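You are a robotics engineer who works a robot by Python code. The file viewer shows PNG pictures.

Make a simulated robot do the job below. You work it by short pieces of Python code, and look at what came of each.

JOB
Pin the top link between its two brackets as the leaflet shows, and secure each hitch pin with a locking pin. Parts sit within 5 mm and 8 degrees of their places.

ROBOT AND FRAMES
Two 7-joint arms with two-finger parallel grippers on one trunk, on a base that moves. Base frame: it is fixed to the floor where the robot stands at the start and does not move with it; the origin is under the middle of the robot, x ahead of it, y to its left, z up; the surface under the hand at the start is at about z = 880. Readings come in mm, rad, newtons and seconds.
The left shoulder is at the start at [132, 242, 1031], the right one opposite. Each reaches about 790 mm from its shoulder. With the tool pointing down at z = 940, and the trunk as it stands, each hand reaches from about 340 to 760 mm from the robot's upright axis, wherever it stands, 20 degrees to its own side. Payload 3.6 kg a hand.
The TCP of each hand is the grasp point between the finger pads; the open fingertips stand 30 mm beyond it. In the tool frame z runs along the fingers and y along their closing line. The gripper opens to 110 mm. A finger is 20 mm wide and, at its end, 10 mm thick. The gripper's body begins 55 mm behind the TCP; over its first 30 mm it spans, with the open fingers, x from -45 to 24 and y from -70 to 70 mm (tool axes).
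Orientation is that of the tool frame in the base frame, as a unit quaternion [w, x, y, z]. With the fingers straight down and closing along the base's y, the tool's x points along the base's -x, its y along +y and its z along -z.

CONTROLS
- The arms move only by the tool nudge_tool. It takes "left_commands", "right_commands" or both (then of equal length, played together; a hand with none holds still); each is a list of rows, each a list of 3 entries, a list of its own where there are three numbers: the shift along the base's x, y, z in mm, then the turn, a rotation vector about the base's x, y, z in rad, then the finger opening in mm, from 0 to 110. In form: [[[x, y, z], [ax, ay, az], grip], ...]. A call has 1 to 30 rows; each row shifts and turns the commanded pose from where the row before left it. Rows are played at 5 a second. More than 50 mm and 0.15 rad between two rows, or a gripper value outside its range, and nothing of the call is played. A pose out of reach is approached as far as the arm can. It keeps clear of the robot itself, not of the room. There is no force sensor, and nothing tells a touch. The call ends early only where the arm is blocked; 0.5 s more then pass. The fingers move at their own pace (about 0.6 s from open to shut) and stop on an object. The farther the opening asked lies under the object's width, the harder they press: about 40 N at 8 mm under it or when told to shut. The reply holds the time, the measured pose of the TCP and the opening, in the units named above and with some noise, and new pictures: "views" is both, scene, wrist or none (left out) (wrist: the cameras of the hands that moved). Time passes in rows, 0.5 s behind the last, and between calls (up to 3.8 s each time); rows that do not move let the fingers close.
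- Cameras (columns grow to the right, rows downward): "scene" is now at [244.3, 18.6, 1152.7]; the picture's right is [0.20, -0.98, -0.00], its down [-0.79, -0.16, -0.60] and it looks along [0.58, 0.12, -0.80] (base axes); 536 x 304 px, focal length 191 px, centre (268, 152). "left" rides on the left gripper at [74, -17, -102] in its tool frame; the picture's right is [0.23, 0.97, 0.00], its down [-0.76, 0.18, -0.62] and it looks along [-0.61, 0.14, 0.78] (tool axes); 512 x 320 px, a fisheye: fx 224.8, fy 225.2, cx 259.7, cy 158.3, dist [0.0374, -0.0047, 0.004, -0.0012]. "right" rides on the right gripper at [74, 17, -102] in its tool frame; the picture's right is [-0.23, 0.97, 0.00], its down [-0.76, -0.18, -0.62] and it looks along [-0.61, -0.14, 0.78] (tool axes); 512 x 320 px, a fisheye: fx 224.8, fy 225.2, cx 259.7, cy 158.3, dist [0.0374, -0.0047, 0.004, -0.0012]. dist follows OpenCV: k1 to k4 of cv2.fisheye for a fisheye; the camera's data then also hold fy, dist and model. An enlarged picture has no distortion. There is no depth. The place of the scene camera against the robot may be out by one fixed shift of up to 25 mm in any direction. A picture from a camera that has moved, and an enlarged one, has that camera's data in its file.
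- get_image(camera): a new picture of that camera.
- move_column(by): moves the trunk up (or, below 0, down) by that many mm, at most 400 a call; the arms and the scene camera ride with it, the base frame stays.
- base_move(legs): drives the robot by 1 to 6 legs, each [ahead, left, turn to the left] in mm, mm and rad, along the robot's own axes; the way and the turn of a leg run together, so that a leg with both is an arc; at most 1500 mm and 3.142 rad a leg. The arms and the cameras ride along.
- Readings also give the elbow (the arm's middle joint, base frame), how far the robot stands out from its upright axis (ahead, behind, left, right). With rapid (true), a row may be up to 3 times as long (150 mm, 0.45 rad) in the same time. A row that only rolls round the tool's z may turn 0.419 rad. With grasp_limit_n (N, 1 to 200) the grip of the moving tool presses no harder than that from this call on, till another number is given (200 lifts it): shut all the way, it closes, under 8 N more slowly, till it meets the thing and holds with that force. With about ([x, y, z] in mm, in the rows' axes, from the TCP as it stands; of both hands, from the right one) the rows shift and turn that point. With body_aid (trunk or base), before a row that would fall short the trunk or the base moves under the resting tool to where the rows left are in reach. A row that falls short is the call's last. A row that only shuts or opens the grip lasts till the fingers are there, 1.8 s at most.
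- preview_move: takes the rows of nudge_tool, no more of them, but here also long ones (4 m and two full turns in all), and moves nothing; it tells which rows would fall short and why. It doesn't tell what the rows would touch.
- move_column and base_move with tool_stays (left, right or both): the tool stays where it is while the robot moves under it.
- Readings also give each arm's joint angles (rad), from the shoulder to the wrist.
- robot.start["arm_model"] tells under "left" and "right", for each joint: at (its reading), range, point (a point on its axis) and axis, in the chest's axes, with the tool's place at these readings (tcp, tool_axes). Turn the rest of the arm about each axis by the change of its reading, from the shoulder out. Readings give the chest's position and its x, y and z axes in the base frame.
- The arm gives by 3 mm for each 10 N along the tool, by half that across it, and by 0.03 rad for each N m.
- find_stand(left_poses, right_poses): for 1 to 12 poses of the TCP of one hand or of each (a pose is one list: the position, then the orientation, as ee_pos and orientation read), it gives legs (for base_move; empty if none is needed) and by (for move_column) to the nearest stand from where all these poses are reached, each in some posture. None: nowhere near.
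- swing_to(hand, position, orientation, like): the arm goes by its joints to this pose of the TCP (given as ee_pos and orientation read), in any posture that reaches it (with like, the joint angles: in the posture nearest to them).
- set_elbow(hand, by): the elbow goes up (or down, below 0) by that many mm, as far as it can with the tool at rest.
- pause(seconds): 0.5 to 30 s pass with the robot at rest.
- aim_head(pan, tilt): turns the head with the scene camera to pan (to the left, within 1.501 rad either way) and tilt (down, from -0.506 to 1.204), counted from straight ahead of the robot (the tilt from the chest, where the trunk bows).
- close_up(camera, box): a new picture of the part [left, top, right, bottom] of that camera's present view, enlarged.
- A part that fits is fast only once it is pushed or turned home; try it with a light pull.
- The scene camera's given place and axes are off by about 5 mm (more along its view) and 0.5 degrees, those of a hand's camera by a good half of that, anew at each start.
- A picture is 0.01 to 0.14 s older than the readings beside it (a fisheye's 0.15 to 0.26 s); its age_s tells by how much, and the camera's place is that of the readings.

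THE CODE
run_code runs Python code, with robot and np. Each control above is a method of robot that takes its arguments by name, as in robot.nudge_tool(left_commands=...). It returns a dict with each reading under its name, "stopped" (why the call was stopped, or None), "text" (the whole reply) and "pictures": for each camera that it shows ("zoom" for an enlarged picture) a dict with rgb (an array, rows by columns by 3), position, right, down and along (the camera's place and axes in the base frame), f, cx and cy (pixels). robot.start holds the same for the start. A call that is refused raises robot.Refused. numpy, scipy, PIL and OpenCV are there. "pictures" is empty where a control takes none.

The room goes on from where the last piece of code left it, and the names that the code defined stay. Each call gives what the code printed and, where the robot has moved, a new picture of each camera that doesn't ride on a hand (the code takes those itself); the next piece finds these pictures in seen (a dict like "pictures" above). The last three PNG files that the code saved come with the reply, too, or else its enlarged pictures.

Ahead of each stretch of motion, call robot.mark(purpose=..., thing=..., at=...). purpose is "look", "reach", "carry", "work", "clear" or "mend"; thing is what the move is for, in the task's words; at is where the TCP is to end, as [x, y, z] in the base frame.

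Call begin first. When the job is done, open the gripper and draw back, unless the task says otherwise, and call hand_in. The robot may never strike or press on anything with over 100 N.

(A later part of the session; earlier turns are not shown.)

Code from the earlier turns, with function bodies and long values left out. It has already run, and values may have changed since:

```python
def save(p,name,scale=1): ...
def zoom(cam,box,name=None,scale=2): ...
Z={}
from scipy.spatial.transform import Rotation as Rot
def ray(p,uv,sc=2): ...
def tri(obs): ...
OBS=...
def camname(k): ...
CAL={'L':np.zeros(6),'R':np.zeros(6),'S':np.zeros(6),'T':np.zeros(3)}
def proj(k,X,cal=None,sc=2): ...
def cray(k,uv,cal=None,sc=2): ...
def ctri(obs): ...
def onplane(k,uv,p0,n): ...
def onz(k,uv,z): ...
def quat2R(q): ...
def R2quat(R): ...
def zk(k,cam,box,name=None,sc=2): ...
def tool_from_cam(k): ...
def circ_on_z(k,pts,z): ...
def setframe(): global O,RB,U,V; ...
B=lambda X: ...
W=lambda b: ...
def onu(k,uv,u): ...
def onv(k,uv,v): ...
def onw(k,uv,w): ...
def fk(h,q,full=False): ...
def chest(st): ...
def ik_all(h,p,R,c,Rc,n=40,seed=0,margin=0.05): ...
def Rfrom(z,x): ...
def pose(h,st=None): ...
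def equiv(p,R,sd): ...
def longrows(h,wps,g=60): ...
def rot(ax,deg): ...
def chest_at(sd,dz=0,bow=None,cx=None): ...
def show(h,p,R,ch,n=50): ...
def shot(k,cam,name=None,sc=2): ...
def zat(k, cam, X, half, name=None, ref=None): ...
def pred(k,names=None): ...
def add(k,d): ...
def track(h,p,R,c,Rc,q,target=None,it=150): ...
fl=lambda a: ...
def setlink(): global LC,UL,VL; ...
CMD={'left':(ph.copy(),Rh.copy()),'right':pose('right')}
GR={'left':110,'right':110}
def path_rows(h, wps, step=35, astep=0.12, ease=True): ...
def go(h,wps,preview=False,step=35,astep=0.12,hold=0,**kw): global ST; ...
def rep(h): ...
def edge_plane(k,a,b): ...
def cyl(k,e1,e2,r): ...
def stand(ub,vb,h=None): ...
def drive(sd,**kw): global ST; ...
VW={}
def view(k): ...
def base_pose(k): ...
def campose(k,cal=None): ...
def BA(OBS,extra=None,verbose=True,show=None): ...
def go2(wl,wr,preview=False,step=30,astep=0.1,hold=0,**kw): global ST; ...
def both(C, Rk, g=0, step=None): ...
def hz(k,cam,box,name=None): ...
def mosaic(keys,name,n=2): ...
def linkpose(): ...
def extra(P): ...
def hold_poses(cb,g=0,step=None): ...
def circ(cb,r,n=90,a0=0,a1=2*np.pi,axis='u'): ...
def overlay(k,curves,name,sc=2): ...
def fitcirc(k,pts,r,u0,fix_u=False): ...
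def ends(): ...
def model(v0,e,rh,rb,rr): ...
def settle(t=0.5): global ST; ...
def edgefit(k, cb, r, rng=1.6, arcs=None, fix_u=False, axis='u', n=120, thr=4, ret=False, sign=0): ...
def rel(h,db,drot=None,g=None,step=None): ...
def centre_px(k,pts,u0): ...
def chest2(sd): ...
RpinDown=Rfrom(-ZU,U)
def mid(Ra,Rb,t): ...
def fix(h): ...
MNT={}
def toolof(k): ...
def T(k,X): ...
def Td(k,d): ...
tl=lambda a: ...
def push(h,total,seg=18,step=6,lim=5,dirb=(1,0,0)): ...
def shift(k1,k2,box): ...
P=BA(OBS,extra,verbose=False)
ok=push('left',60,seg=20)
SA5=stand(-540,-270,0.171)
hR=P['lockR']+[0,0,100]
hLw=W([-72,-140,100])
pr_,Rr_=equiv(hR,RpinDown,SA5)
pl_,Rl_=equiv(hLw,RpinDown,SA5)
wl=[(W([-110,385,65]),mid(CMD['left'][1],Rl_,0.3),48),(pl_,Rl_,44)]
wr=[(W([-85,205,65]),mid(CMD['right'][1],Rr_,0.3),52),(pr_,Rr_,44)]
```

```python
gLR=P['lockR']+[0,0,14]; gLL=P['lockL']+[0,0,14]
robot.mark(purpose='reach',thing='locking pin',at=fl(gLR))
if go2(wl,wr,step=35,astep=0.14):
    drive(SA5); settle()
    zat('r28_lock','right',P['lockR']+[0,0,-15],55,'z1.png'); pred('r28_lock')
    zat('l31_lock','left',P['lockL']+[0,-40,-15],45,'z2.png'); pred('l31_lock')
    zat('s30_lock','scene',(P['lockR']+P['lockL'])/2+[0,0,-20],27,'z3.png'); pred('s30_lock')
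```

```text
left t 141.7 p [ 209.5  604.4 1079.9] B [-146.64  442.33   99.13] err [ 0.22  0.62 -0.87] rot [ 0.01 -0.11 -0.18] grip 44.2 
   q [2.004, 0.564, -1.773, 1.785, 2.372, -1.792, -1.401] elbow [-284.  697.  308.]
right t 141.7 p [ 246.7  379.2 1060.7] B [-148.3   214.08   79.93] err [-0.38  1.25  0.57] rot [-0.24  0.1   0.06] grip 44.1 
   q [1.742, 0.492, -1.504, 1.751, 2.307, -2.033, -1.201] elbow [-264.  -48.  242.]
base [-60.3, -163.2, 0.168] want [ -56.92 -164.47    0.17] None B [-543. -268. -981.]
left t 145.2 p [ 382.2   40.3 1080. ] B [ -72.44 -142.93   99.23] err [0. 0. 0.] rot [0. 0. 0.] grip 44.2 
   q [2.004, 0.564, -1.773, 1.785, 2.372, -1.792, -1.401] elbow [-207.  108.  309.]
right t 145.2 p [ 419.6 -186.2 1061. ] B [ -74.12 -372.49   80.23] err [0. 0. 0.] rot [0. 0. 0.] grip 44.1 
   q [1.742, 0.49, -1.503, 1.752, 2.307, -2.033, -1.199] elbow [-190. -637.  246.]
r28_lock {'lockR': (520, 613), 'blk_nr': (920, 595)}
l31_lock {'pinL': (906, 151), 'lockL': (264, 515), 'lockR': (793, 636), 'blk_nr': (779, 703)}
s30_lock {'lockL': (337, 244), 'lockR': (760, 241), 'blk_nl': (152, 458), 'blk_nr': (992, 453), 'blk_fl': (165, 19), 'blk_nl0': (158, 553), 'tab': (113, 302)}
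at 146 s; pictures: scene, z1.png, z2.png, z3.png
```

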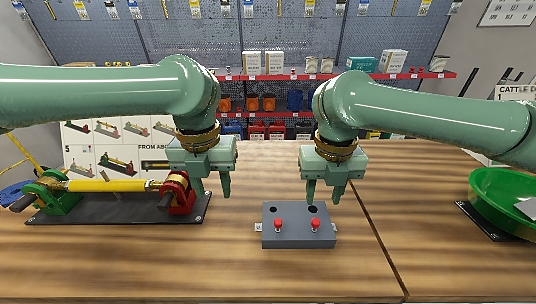

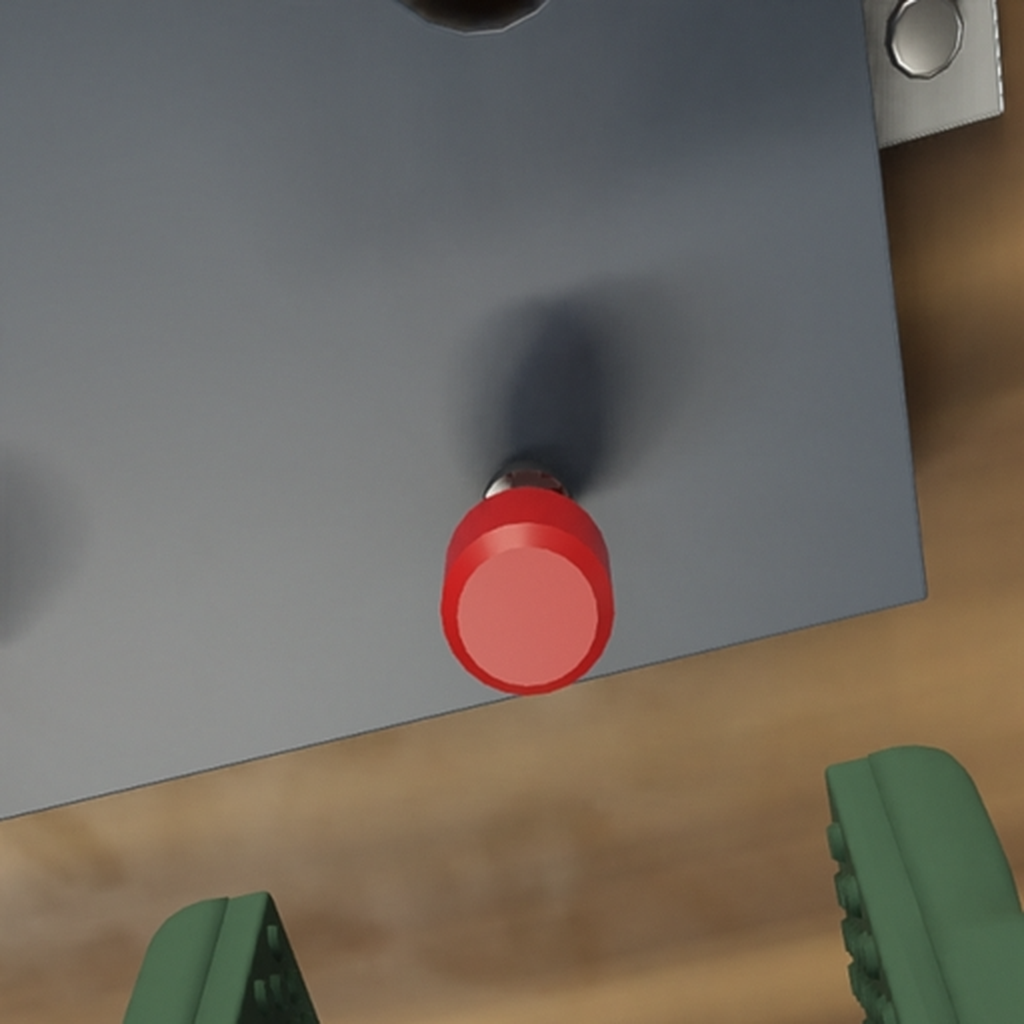

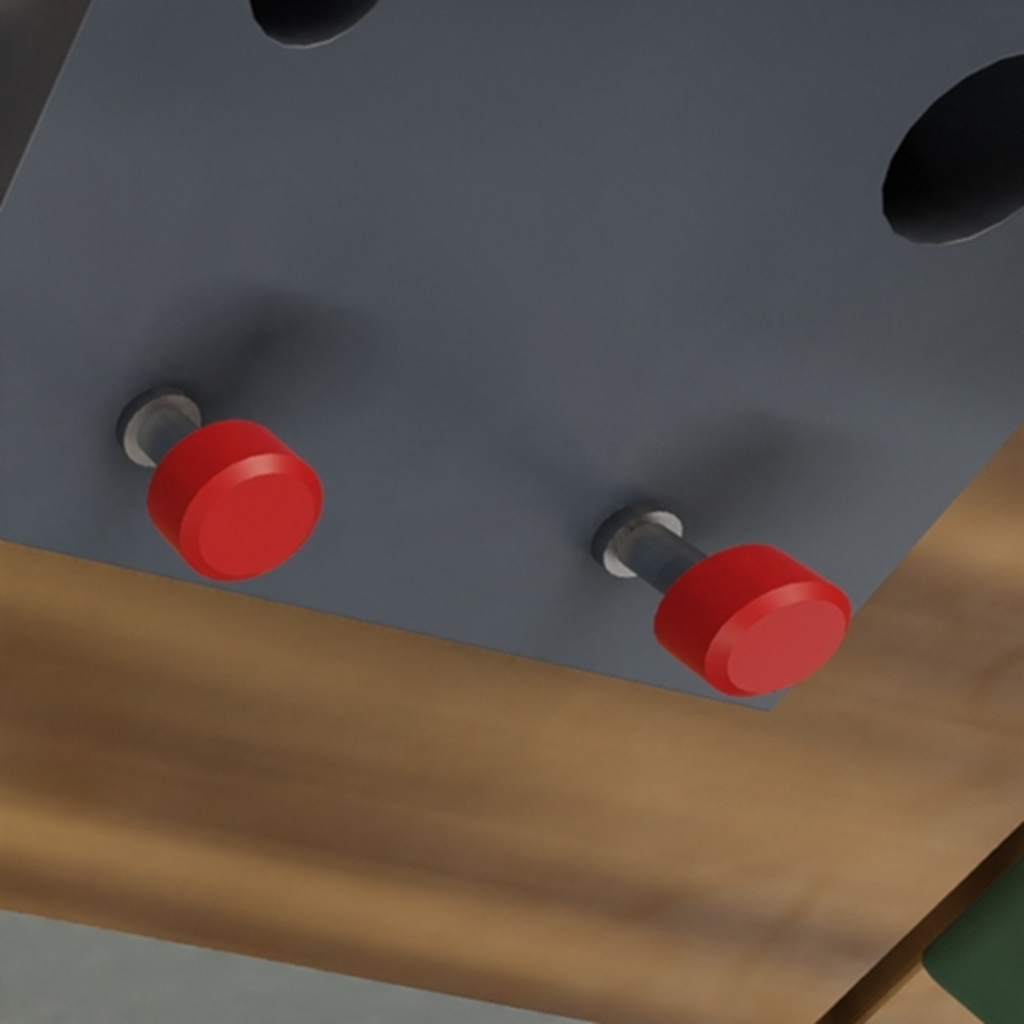

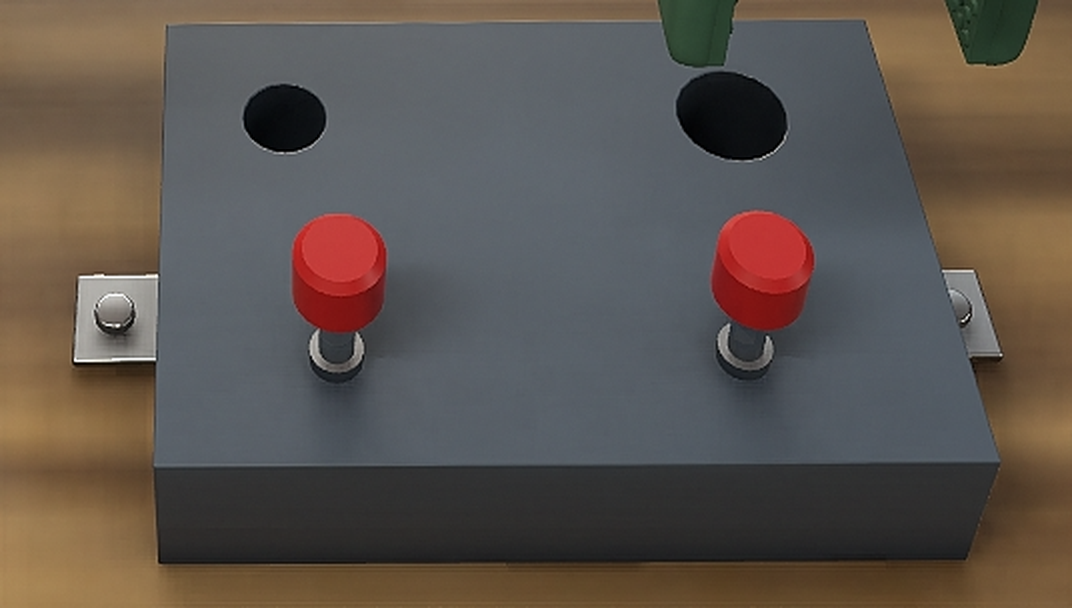

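```python
add('r28_lock',{'lockR':(527,616),'blk_nr':(927,597)})
add('l31_lock',{'lockL':(257,524),'lockR':(785,646),'blk_nr':(770,712)})
add('s30_lock',{'lockL':(339,248),'lockR':(764,245),'blk_nl':(154,465),'blk_nr':(999,461),'blk_fl':(167,25),'blk_nl0':(159,562),'tab':(114,309)})
P=BA(OBS,extra,verbose=False); setframe(); print(P['lockR'],P['lockL'],B(P['lockR']),B(P['lockL']),B(P['blk_nr']),VW['r28'][:3],VW['l31'][:3],VW['s30'][:3])
bl=B(P['lockL'])
print('knob dia',np.linalg.norm(onz('r28_lock',(441,608),958)-onz('r28_lock',(614,608),958)))
print('knob bottom',onu('s30_lock',(339,333),bl[0]-10),'collar top',onu('s30_lock',(336,350),bl[0]),'collar bottom',onu('s30_lock',(336,383),bl[0]-6),'stem',onu('s30_lock',(322,345),bl[0]),onu('s30_lock',(352,345),bl[0]),'collar',onu('s30_lock',(308,350),bl[0]),onu('s30_lock',(365,350),bl[0]))
print('collar centres',ctri([('s30_lock',(745,348)),('l31_lock',(643,544))]),ctri([('s30_lock',(336,350)),('l31_lock',(162,431))]))
```

```text
O [428.99 193.44 980.76] angle 9.796785663023398
[ 420.62 -182.66  960.25] [405.36 -94.34 960.13] [ -72.24 -369.18  -20.52] [ -72.25 -279.56  -20.64] [ -96.9  -418.93  -60.13] [-0.34 -0.05  0.02] [ 0.32 -0.48 -0.28] [-0.09 -0.05  0.39]
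knob dia 19.87141448345101
knob bottom [ -82.25 -279.39  -35.25] collar top [ -72.25 -279.59  -56.99] collar bottom [ -78.25 -279.4   -60.06] stem [ -72.25 -276.47  -55.07] [ -72.25 -283.09  -55.14] collar [ -72.25 -273.41  -56.93] [ -72.25 -286.    -57.06]
collar centres (array([ 420.64, -183.37,  923.76]), array([0.07, 0.07])) (array([405.3 , -94.37, 923.86]), array([0.01, 0.01]))
at 146 s; pictures: none, as the robot has not moved
```

```python
gLR=P['lockR']+[0,0,13.5]; gLL=P['lockL']+[0,0,13.5]
def here(h,k):
    # best estimate of the hand's true place: picture pose with its fitted error
    o,Rm=campose(k); c=CAL[camname(k)]; Rn=Rm@Rot.from_rotvec(c[3:]).as_matrix().T; on=o-Rn@c[:3]
    R=Rn@MNT[k[0]][1].T; return on-R@MNT[k[0]][0],R
p_,R_=here('right','r28_lock'); print(p_,pose('right')[0])
CMD['right']=(p_,pose('right')[1])
robot.mark(purpose='reach',thing='locking pin',at=fl(gLR))
go('right',[(gLR+[0,0,25],RpinDown,42,22),(gLR,RpinDown,38,9)],hold=2)
hz('r29_lock','right',[205,60,325,180],'z1.png')
zat('s31_lock','scene',P['lockR']+[0,0,-5],25,'z3.png')
```

```text
[ 419.99 -186.31 1060.98] [ 419.7 -186.5 1061. ]
right t 147.7 p [ 421.2 -182.2  973.6] B [ -71.59 -368.83   -7.16] err [ 0.58  0.46 -0.15] rot [-0.12  0.1  -0.17] grip 37.7 
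   q [1.536, 0.48, -1.515, 1.738, 2.051, -1.922, -1.271] elbow [-194. -631.  185.]
at 148 s; pictures: scene, z1.png, z3.png
```

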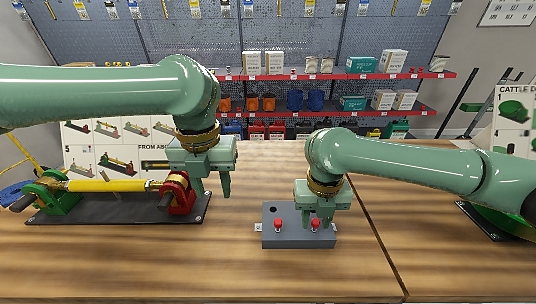

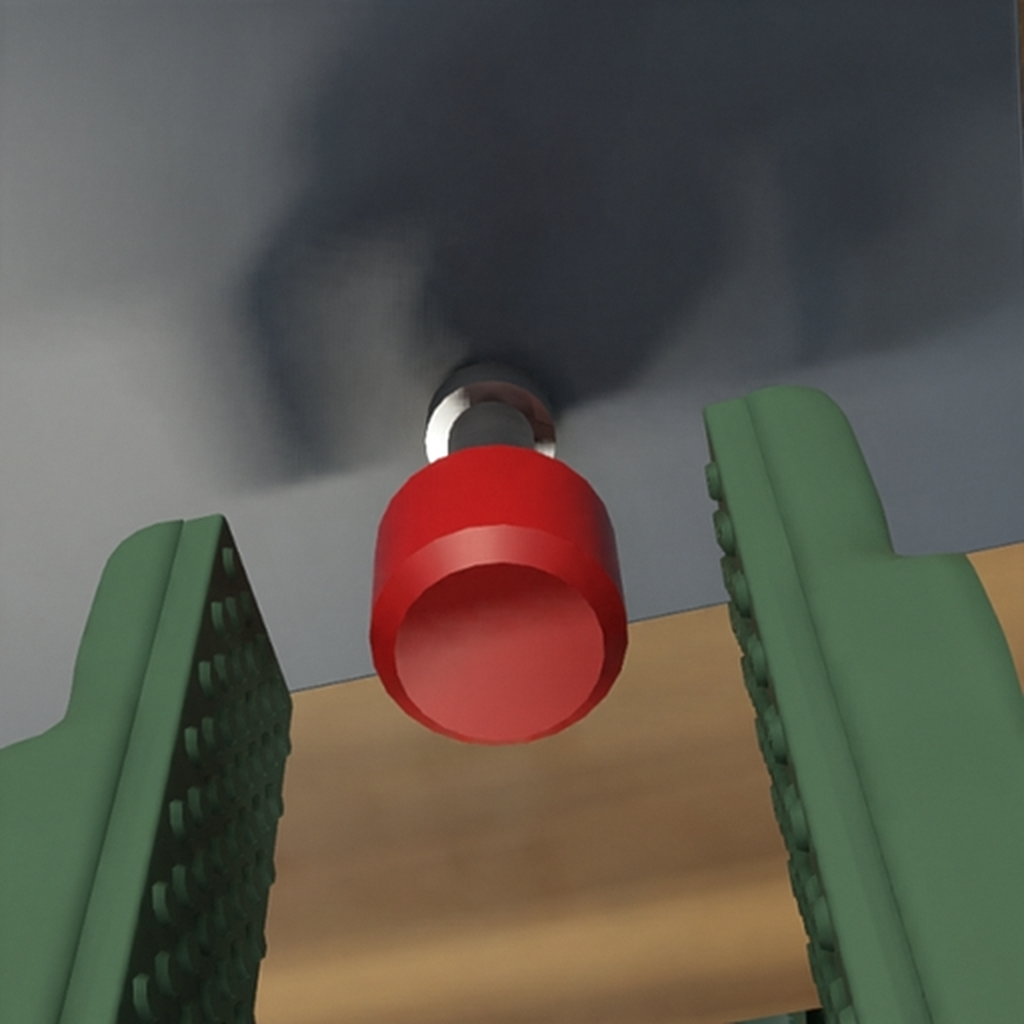

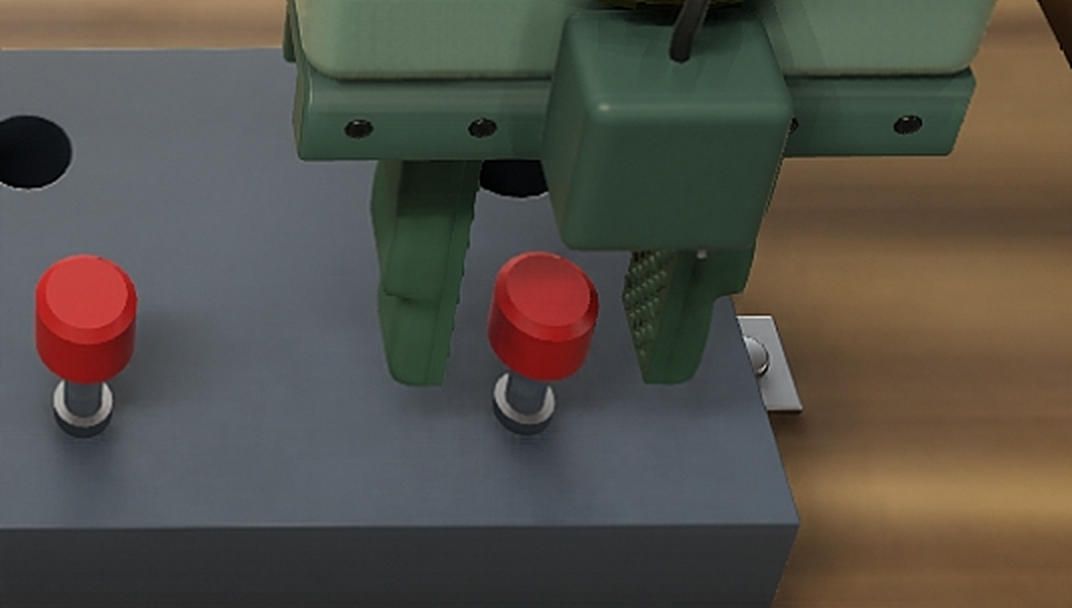

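```python
k='r29_lock'; tp,tR=toolof(k); print('knob top in tool',T(k,onplane(k,(499,653),tp+tR@[0,0,13.5],tR[:,2])))
ST=robot.nudge_tool(right_commands=[[[0,0,0],[0,0,0],0]]); GR['right']=0; rep('right'); GPR=pose('right')
hz('r30_lock','right',[205,60,325,180])
robot.mark(purpose='carry',thing='locking pin',at=fl(W([75,0,65])))
go('right',[rel('right',[0,0,10],step=5),rel('right',[0,0,58],step=12)],hold=2)
hz('r31_lock','right',[205,60,325,180],'z1.png')
zat('s32_lock','scene',P['lockR']+[0,0,15],25,'z3.png')
print('knob',shift('r30_lock','r31_lock',(420,500,580,720)))
```

```text
knob top in tool [ 1.16  0.73 13.5 ]
right t 148.9 p [ 421.1 -182.2  973.9] B [ -71.69 -368.82   -6.86] err [0.48 0.46 0.15] rot [-0.13  0.22 -0.17] grip 18.6 
   q [1.536, 0.48, -1.515, 1.737, 2.053, -1.923, -1.272] elbow [-191. -631.  187.]
right t 150.7 p [ 421.1 -182.8 1031.3] B [ -71.79 -369.41   50.54] err [ 0.48 -0.14 -0.45] rot [-0.13  0.22 -0.17] grip 18.6 
   q [1.674, 0.482, -1.508, 1.747, 2.22, -1.993, -1.223] elbow [-188. -634.  226.]
knob [-0.65 -0.32  0.99]
at 151 s; pictures: scene, z1.png, z3.png
```

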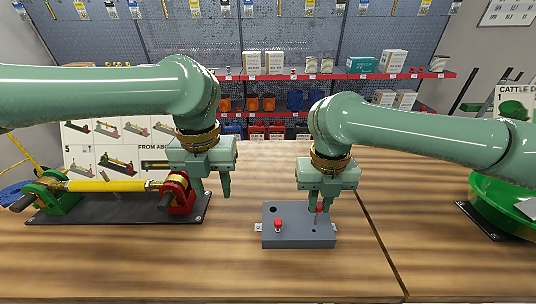

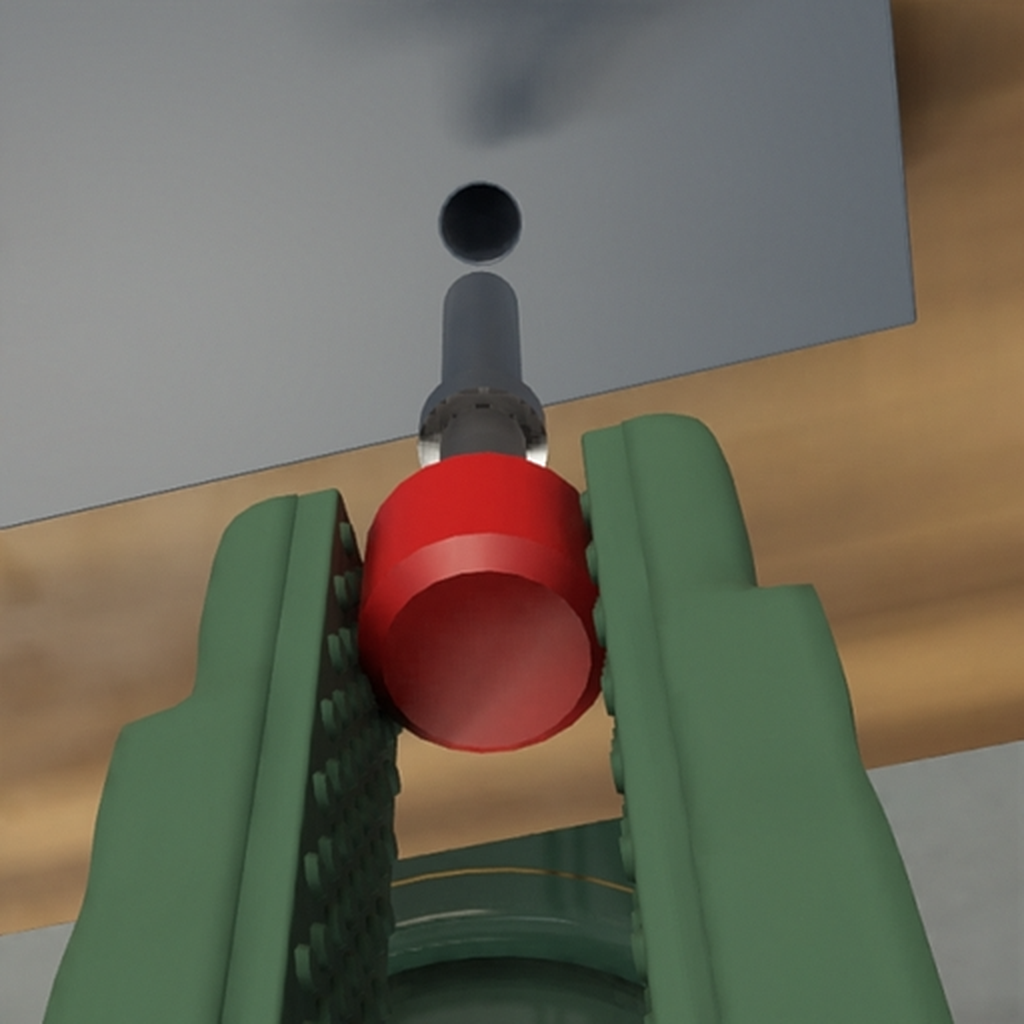

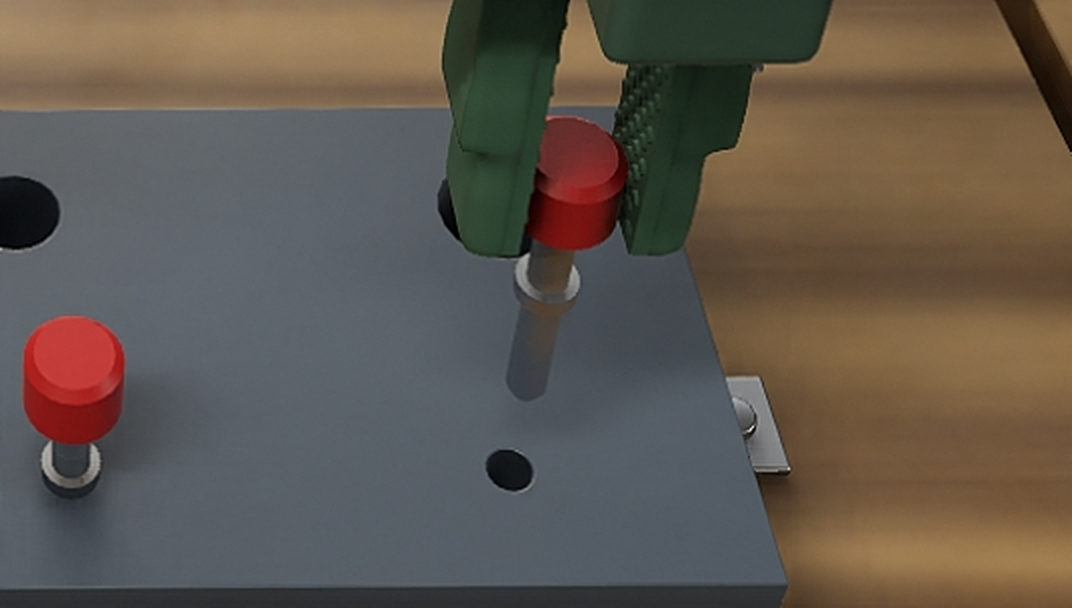

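```python
print('tip',onu('s32_lock',(527,395),-72.2),'dia',onu('s32_lock',(507,380),-72.2),onu('s32_lock',(547,380),-72.2))
SB5=stand(-505,180,0.171)
prT,RrT=equiv(W([75.5,0,160]),RpinDown,SB5); plT,RlT=equiv(W([75.5,360,160]),RpinDown,SB5); print(B(prT),B(plT))
robot.mark(purpose='reach',thing='locking pin',at=fl(gLL))
p_,R_=here('left','l31_lock'); CMD['left']=(p_,pose('left')[1])
wl=[(W([-72,-200,95]),RpinDown,42),(gLL+[0,0,55],RpinDown,40),(gLL+[0,0,22],RpinDown,38,17),(gLL,RpinDown,38,8)]
wr=[(W([-45,-440,110]),RpinDown,0),(prT+[0,-15,0],RrT,0),(prT,RrT,0),(prT,RrT,0)]
go2(wl,wr,preview=True,step=30)
```

```text
tip [ -72.2  -370.56  -36.25] dia [ -72.2  -365.93  -31.24] [ -72.2  -373.87  -31.33]
[  37.07 -449.61  160.  ] [ 38.15 -89.61 160.  ]
13 every row is in reach
at 151 s; pictures: scene
```

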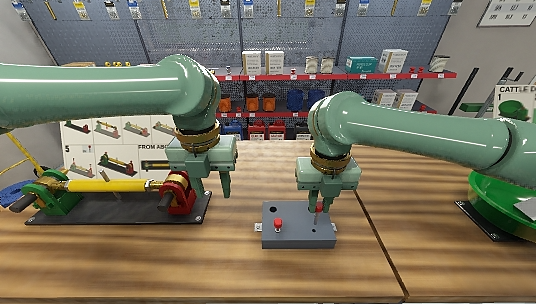

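```python
go2(wl,wr,step=30,hold=2)
hz('l32_lock','left',[200,60,320,180],'z1.png')
k='l32_lock'
zat('s33_lock','scene',P['lockL']+[0,0,-5],25,'z3.png')
```

```text
left t 154.1 p [404.1 -93.9 972.7] B [ -73.42 -278.91   -8.06] err [-1.26  0.44 -0.93] rot [ 0.24 -0.09 -0.3 ] grip 37.8 
   q [1.763, 0.154, -1.815, 1.517, 2.128, -1.604, -1.314] elbow [-163.  -11.  247.]
right t 154.1 p [ 542.5 -243.6 1141.9] B [  37.49 -449.98  161.14] err [ 0.48 -0.29  1.14] rot [0.1  0.12 0.11] grip 18.6 
   q [1.855, 0.438, -1.445, 1.176, 2.456, -2.271, -1.569] elbow [-188. -618.  282.]
at 154 s; pictures: scene, z1.png, z3.png
```

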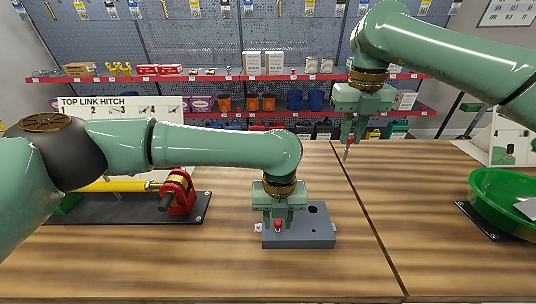

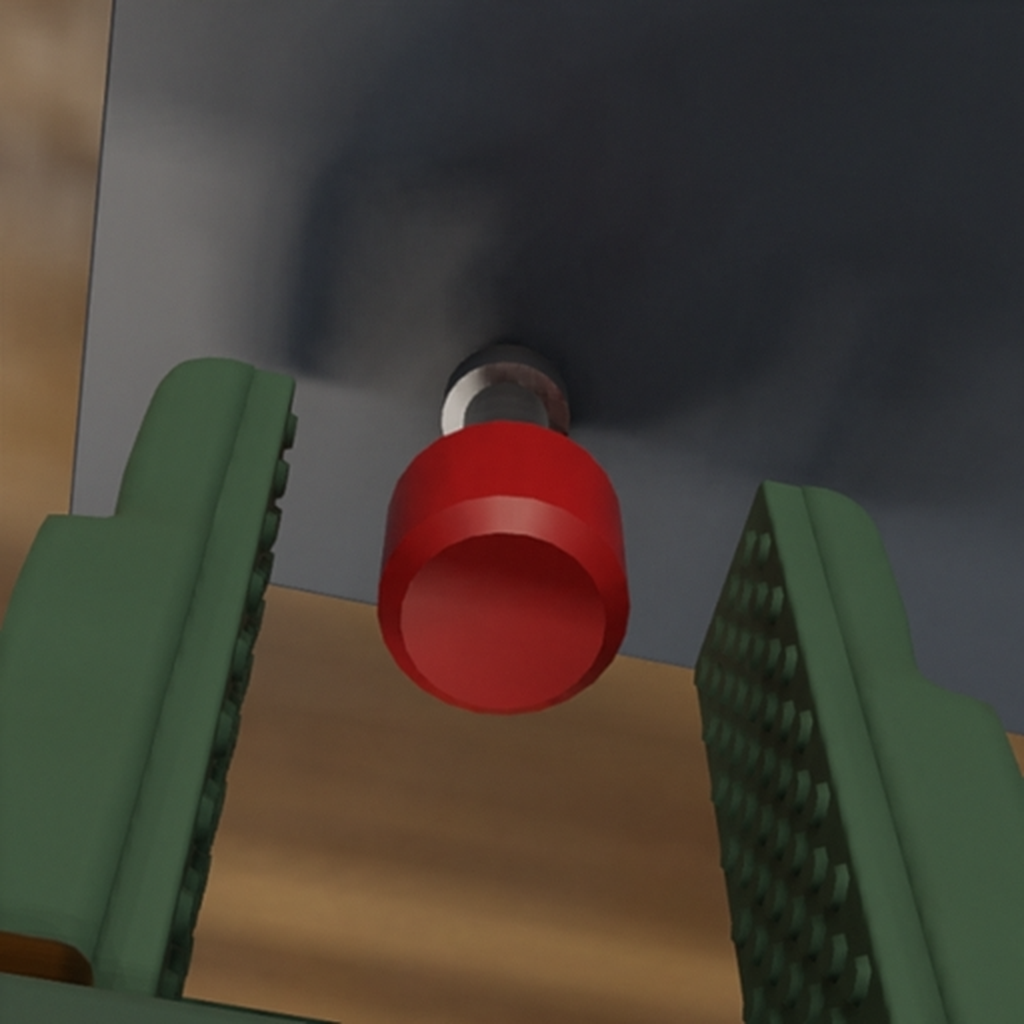

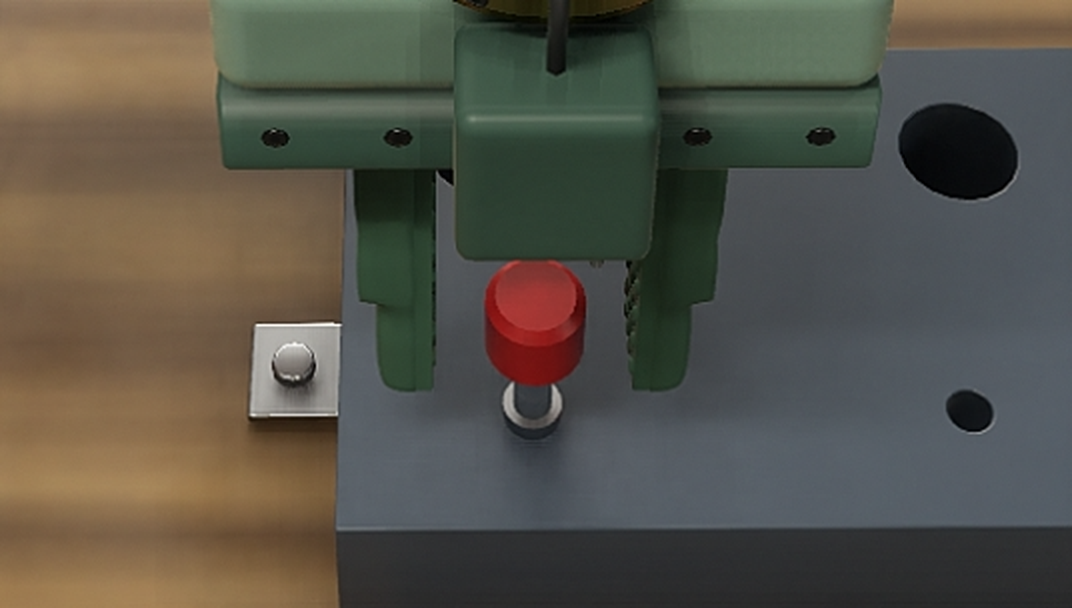

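```python
tp,tR=toolof(k); print('knob top in tool',T(k,onplane(k,(503,622),tp+tR@[0,0,13],tR[:,2])))
ST=robot.nudge_tool(left_commands=[[[0,0,0],[0,0,0],0]]); GR['left']=0; rep('left'); GPL=pose('left')
hz('l33_lock','left',[200,60,320,180])
robot.mark(purpose='carry',thing='locking pin',at=fl(W([75,360,62])))
go('left',[rel('left',[0,0,10],step=5),rel('left',[0,0,58],step=12)],hold=2)
hz('l34_lock','left',[200,60,320,180],'z1.png')
zat('s34_lock','scene',P['lockL']+[0,0,15],25,'z3.png')
print('knob',shift('l33_lock','l34_lock',(420,480,580,700)))
```

```text
knob top in tool [ 0.56 -0.63 13.  ]
left t 154.7 p [403.7 -93.9 973. ] B [ -73.81 -278.84   -7.76] err [-1.66  0.44 -0.63] rot [ 0.23  0.02 -0.3 ] grip 18.5 
   q [1.765, 0.154, -1.815, 1.518, 2.129, -1.604, -1.314] elbow [-163.  -11.  247.]
left t 156.4 p [ 405.3  -94.  1031.2] B [ -72.25 -279.21   50.44] err [-0.06  0.34 -0.43] rot [ 0.23  0.02 -0.3 ] grip 18.5 
   q [1.874, 0.164, -1.77, 1.532, 2.271, -1.696, -1.286] elbow [-167.  -10.  282.]
knob [ 0.73 -0.07  0.99]
at 156 s; pictures: scene, z1.png, z3.png
```

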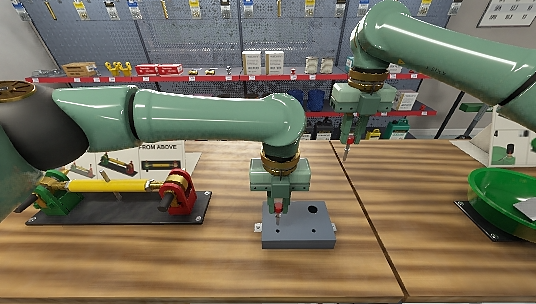

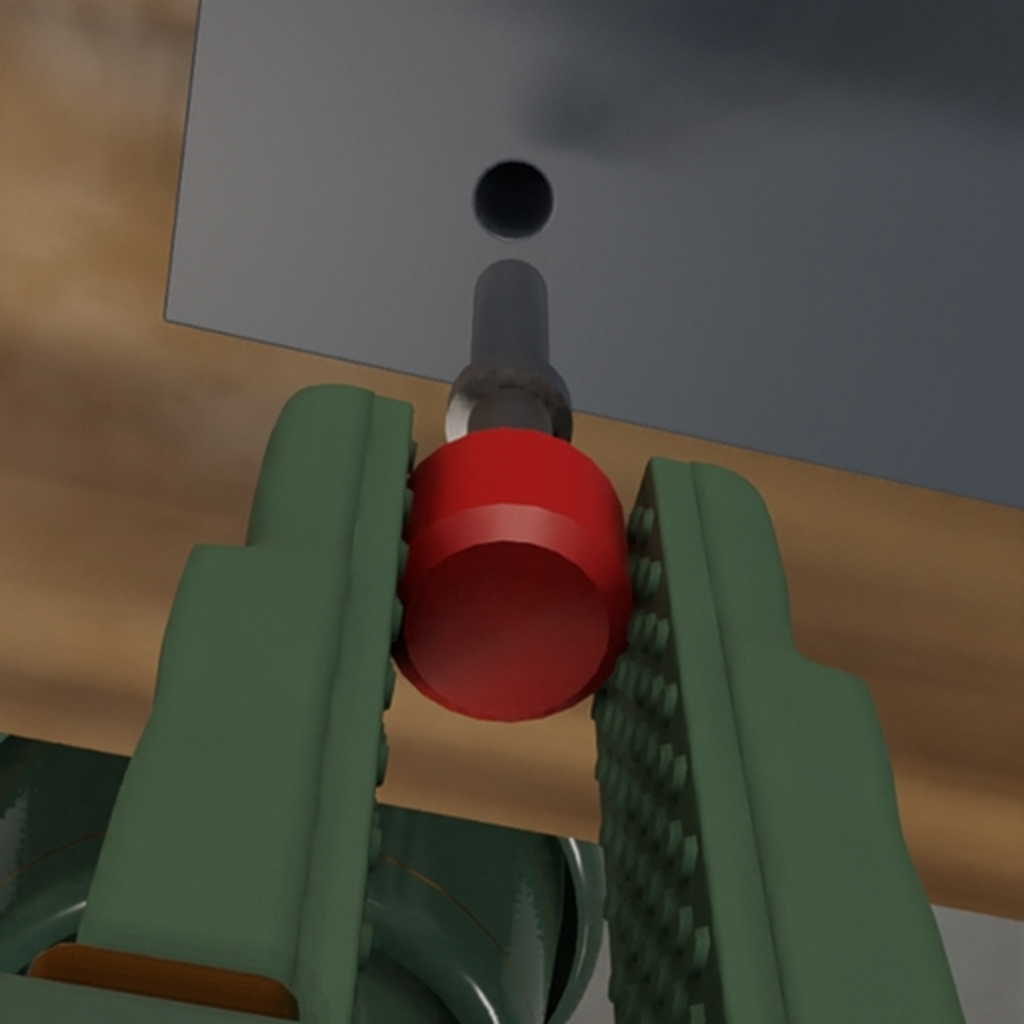

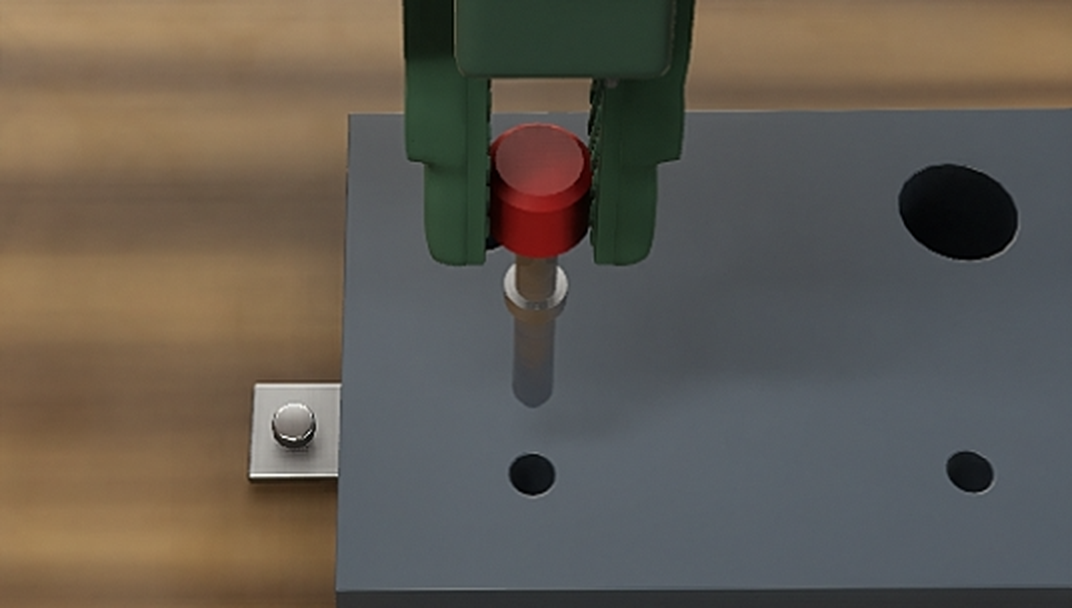

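```python
ok=go('left',[(W([-45,-230,120]),RpinDown,0),(plT,RlT,0)],step=35)
if ok:
    drive(SB5); settle()
    zat('r32_x','right',W([75,0,10]),32,'z1.png'); zat('l35_x','left',W([75,360,10]),32,'z2.png')
    pred('r32_x'); pred('l35_x')
```

```text
left t 158.5 p [ 481.7  111.6 1140.6] B [ 38.02 -89.61 159.84] err [-0.13 -0.02 -0.16] rot [ 0.11  0.01 -0.24] grip 18.5 
   q [1.976, 0.461, -1.67, 1.196, 2.501, -2.084, -1.698] elbow [-192.   84.  310.]
base [-95.1, 280.9, 0.175] want [-99.28 284.88   0.17] None B [-502.  175. -981.]
left t 161.3 p [ 441.1  559.8 1140.8] B [ 74.27 358.96 160.04] err [0. 0. 0.] rot [0. 0. 0.] grip 18.5 
   q [1.977, 0.461, -1.67, 1.197, 2.501, -2.084, -1.696] elbow [-156.  529.  312.]
right t 161.3 p [ 505.4  205.9 1140.8] B [ 77.42  -0.72 160.04] err [0. 0. 0.] rot [0. 0. 0.] grip 18.6 
   q [1.854, 0.436, -1.445, 1.176, 2.454, -2.269, -1.569] elbow [-148. -172.  284.]
r32_x {'red_nr': (899, 859), 'red_nl': (406, 969), 'red_hole_f': (562, 713)}
l35_x {'green_hole_f': (451, 719), 'green_nr': (593, 997)}
at 162 s; pictures: scene, z1.png, z2.png
```

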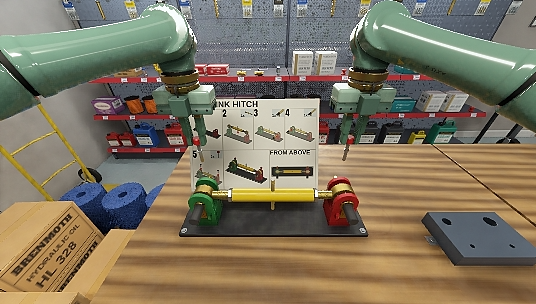

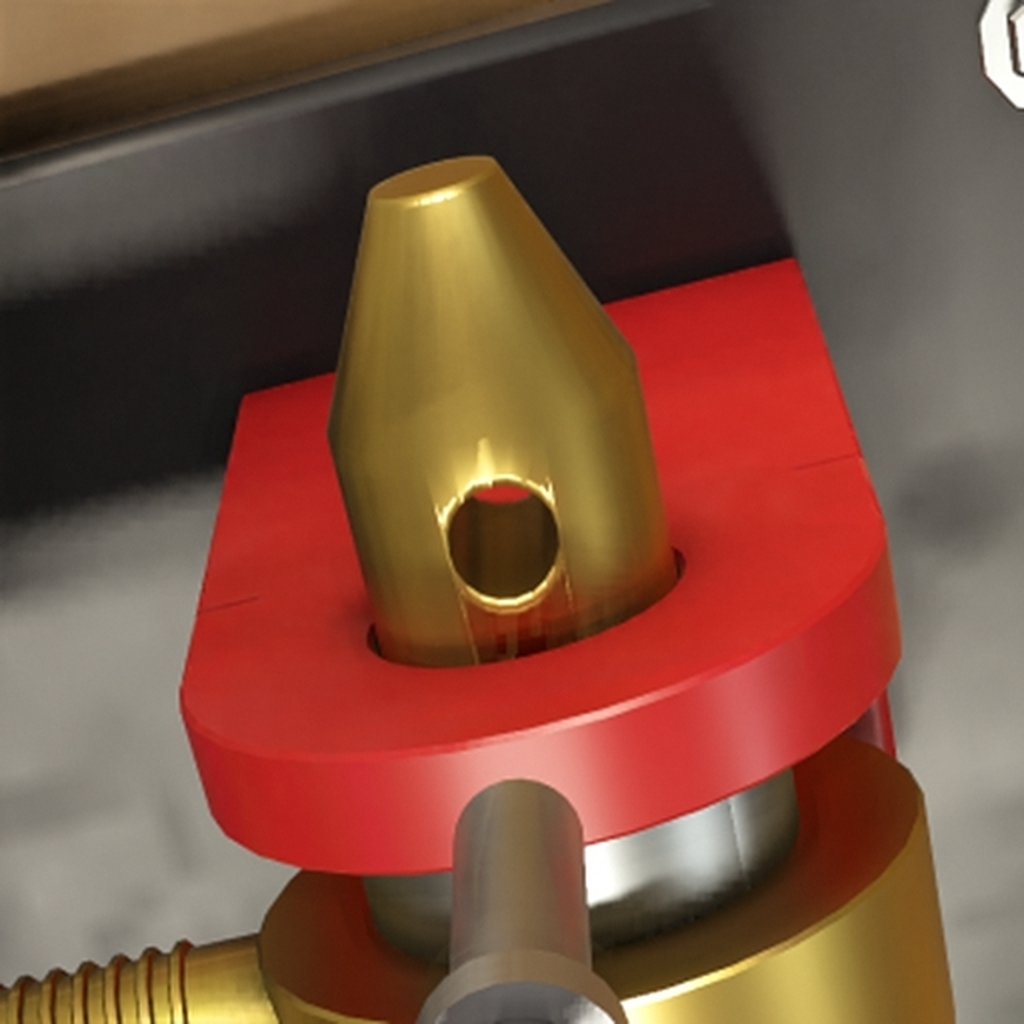

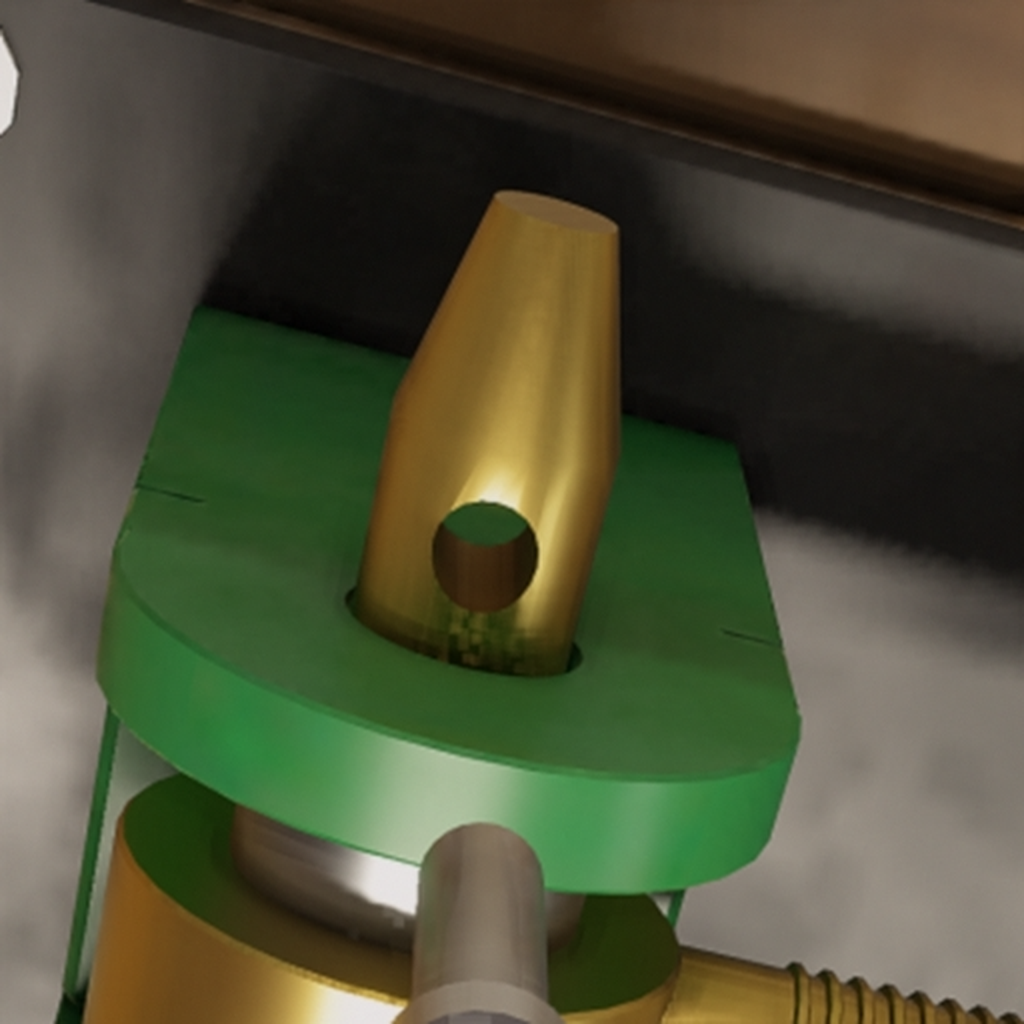

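```python
print(onw('r32_x',(502,543),12), onw('l35_x',(485,556),9))
for uv in [(446,543),(560,543),(502,478),(502,605)]: print(onw('r32_x',uv,12))
for uv in [(432,556),(539,556),(485,501),(485,612)]: print(onw('l35_x',uv,9))
rep('left');rep('right')
print(Z['r32_x'].keys())
```

```text
[75.41  1.1  12.  ] [ 73.24 361.18   9.  ]
[76.41  5.36 12.  ]
[74.38 -3.32 12.  ]
[80.15 -0.   12.  ]
[70.77  2.17 12.  ]
[ 72.25 365.33   9.  ]
[ 74.25 356.94   9.  ]
[ 77.33 362.15   9.  ]
[ 68.99 360.16   9.  ]
left t 161.9 p [ 440.9  560.1 1140.9] B [ 74.13 359.29 160.14] err [-0.2  0.3  0.1] rot [-0.   -0.    0.11] grip 18.5 
   q [1.977, 0.461, -1.67, 1.197, 2.501, -2.084, -1.696] elbow [-156.  529.  312.]
right t 161.9 p [ 505.2  206.2 1140.9] B [ 77.27  -0.39 160.14] err [-0.2  0.3  0.1] rot [0. 0. 0.] grip 18.6 
   q [1.854, 0.436, -1.445, 1.176, 2.456, -2.269, -1.569] elbow [-147. -172.  282.]
dict_keys(['position', 'right', 'down', 'along', 'f', 'cx', 'cy', 'age_s', 'rgb', 'heading', 'tool'])
at 162 s; pictures: none, as the robot has not moved
```

```python
save(Z['r32_x'],'a.png',2); save(Z['l35_x'],'b.png',2)
shot('s35','scene','c.png')
print(CMD['right'][1], CMD['left'][1])
```

```text
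[[ 0.98  0.18 -0.  ]
 [ 0.18 -0.98  0.  ]
 [-0.   -0.   -1.  ]] [[ 0.99  0.17 -0.  ]
 [ 0.17 -0.99  0.  ]
 [ 0.   -0.   -1.  ]]
at 162 s; pictures: a.png, b.png, c.png
```

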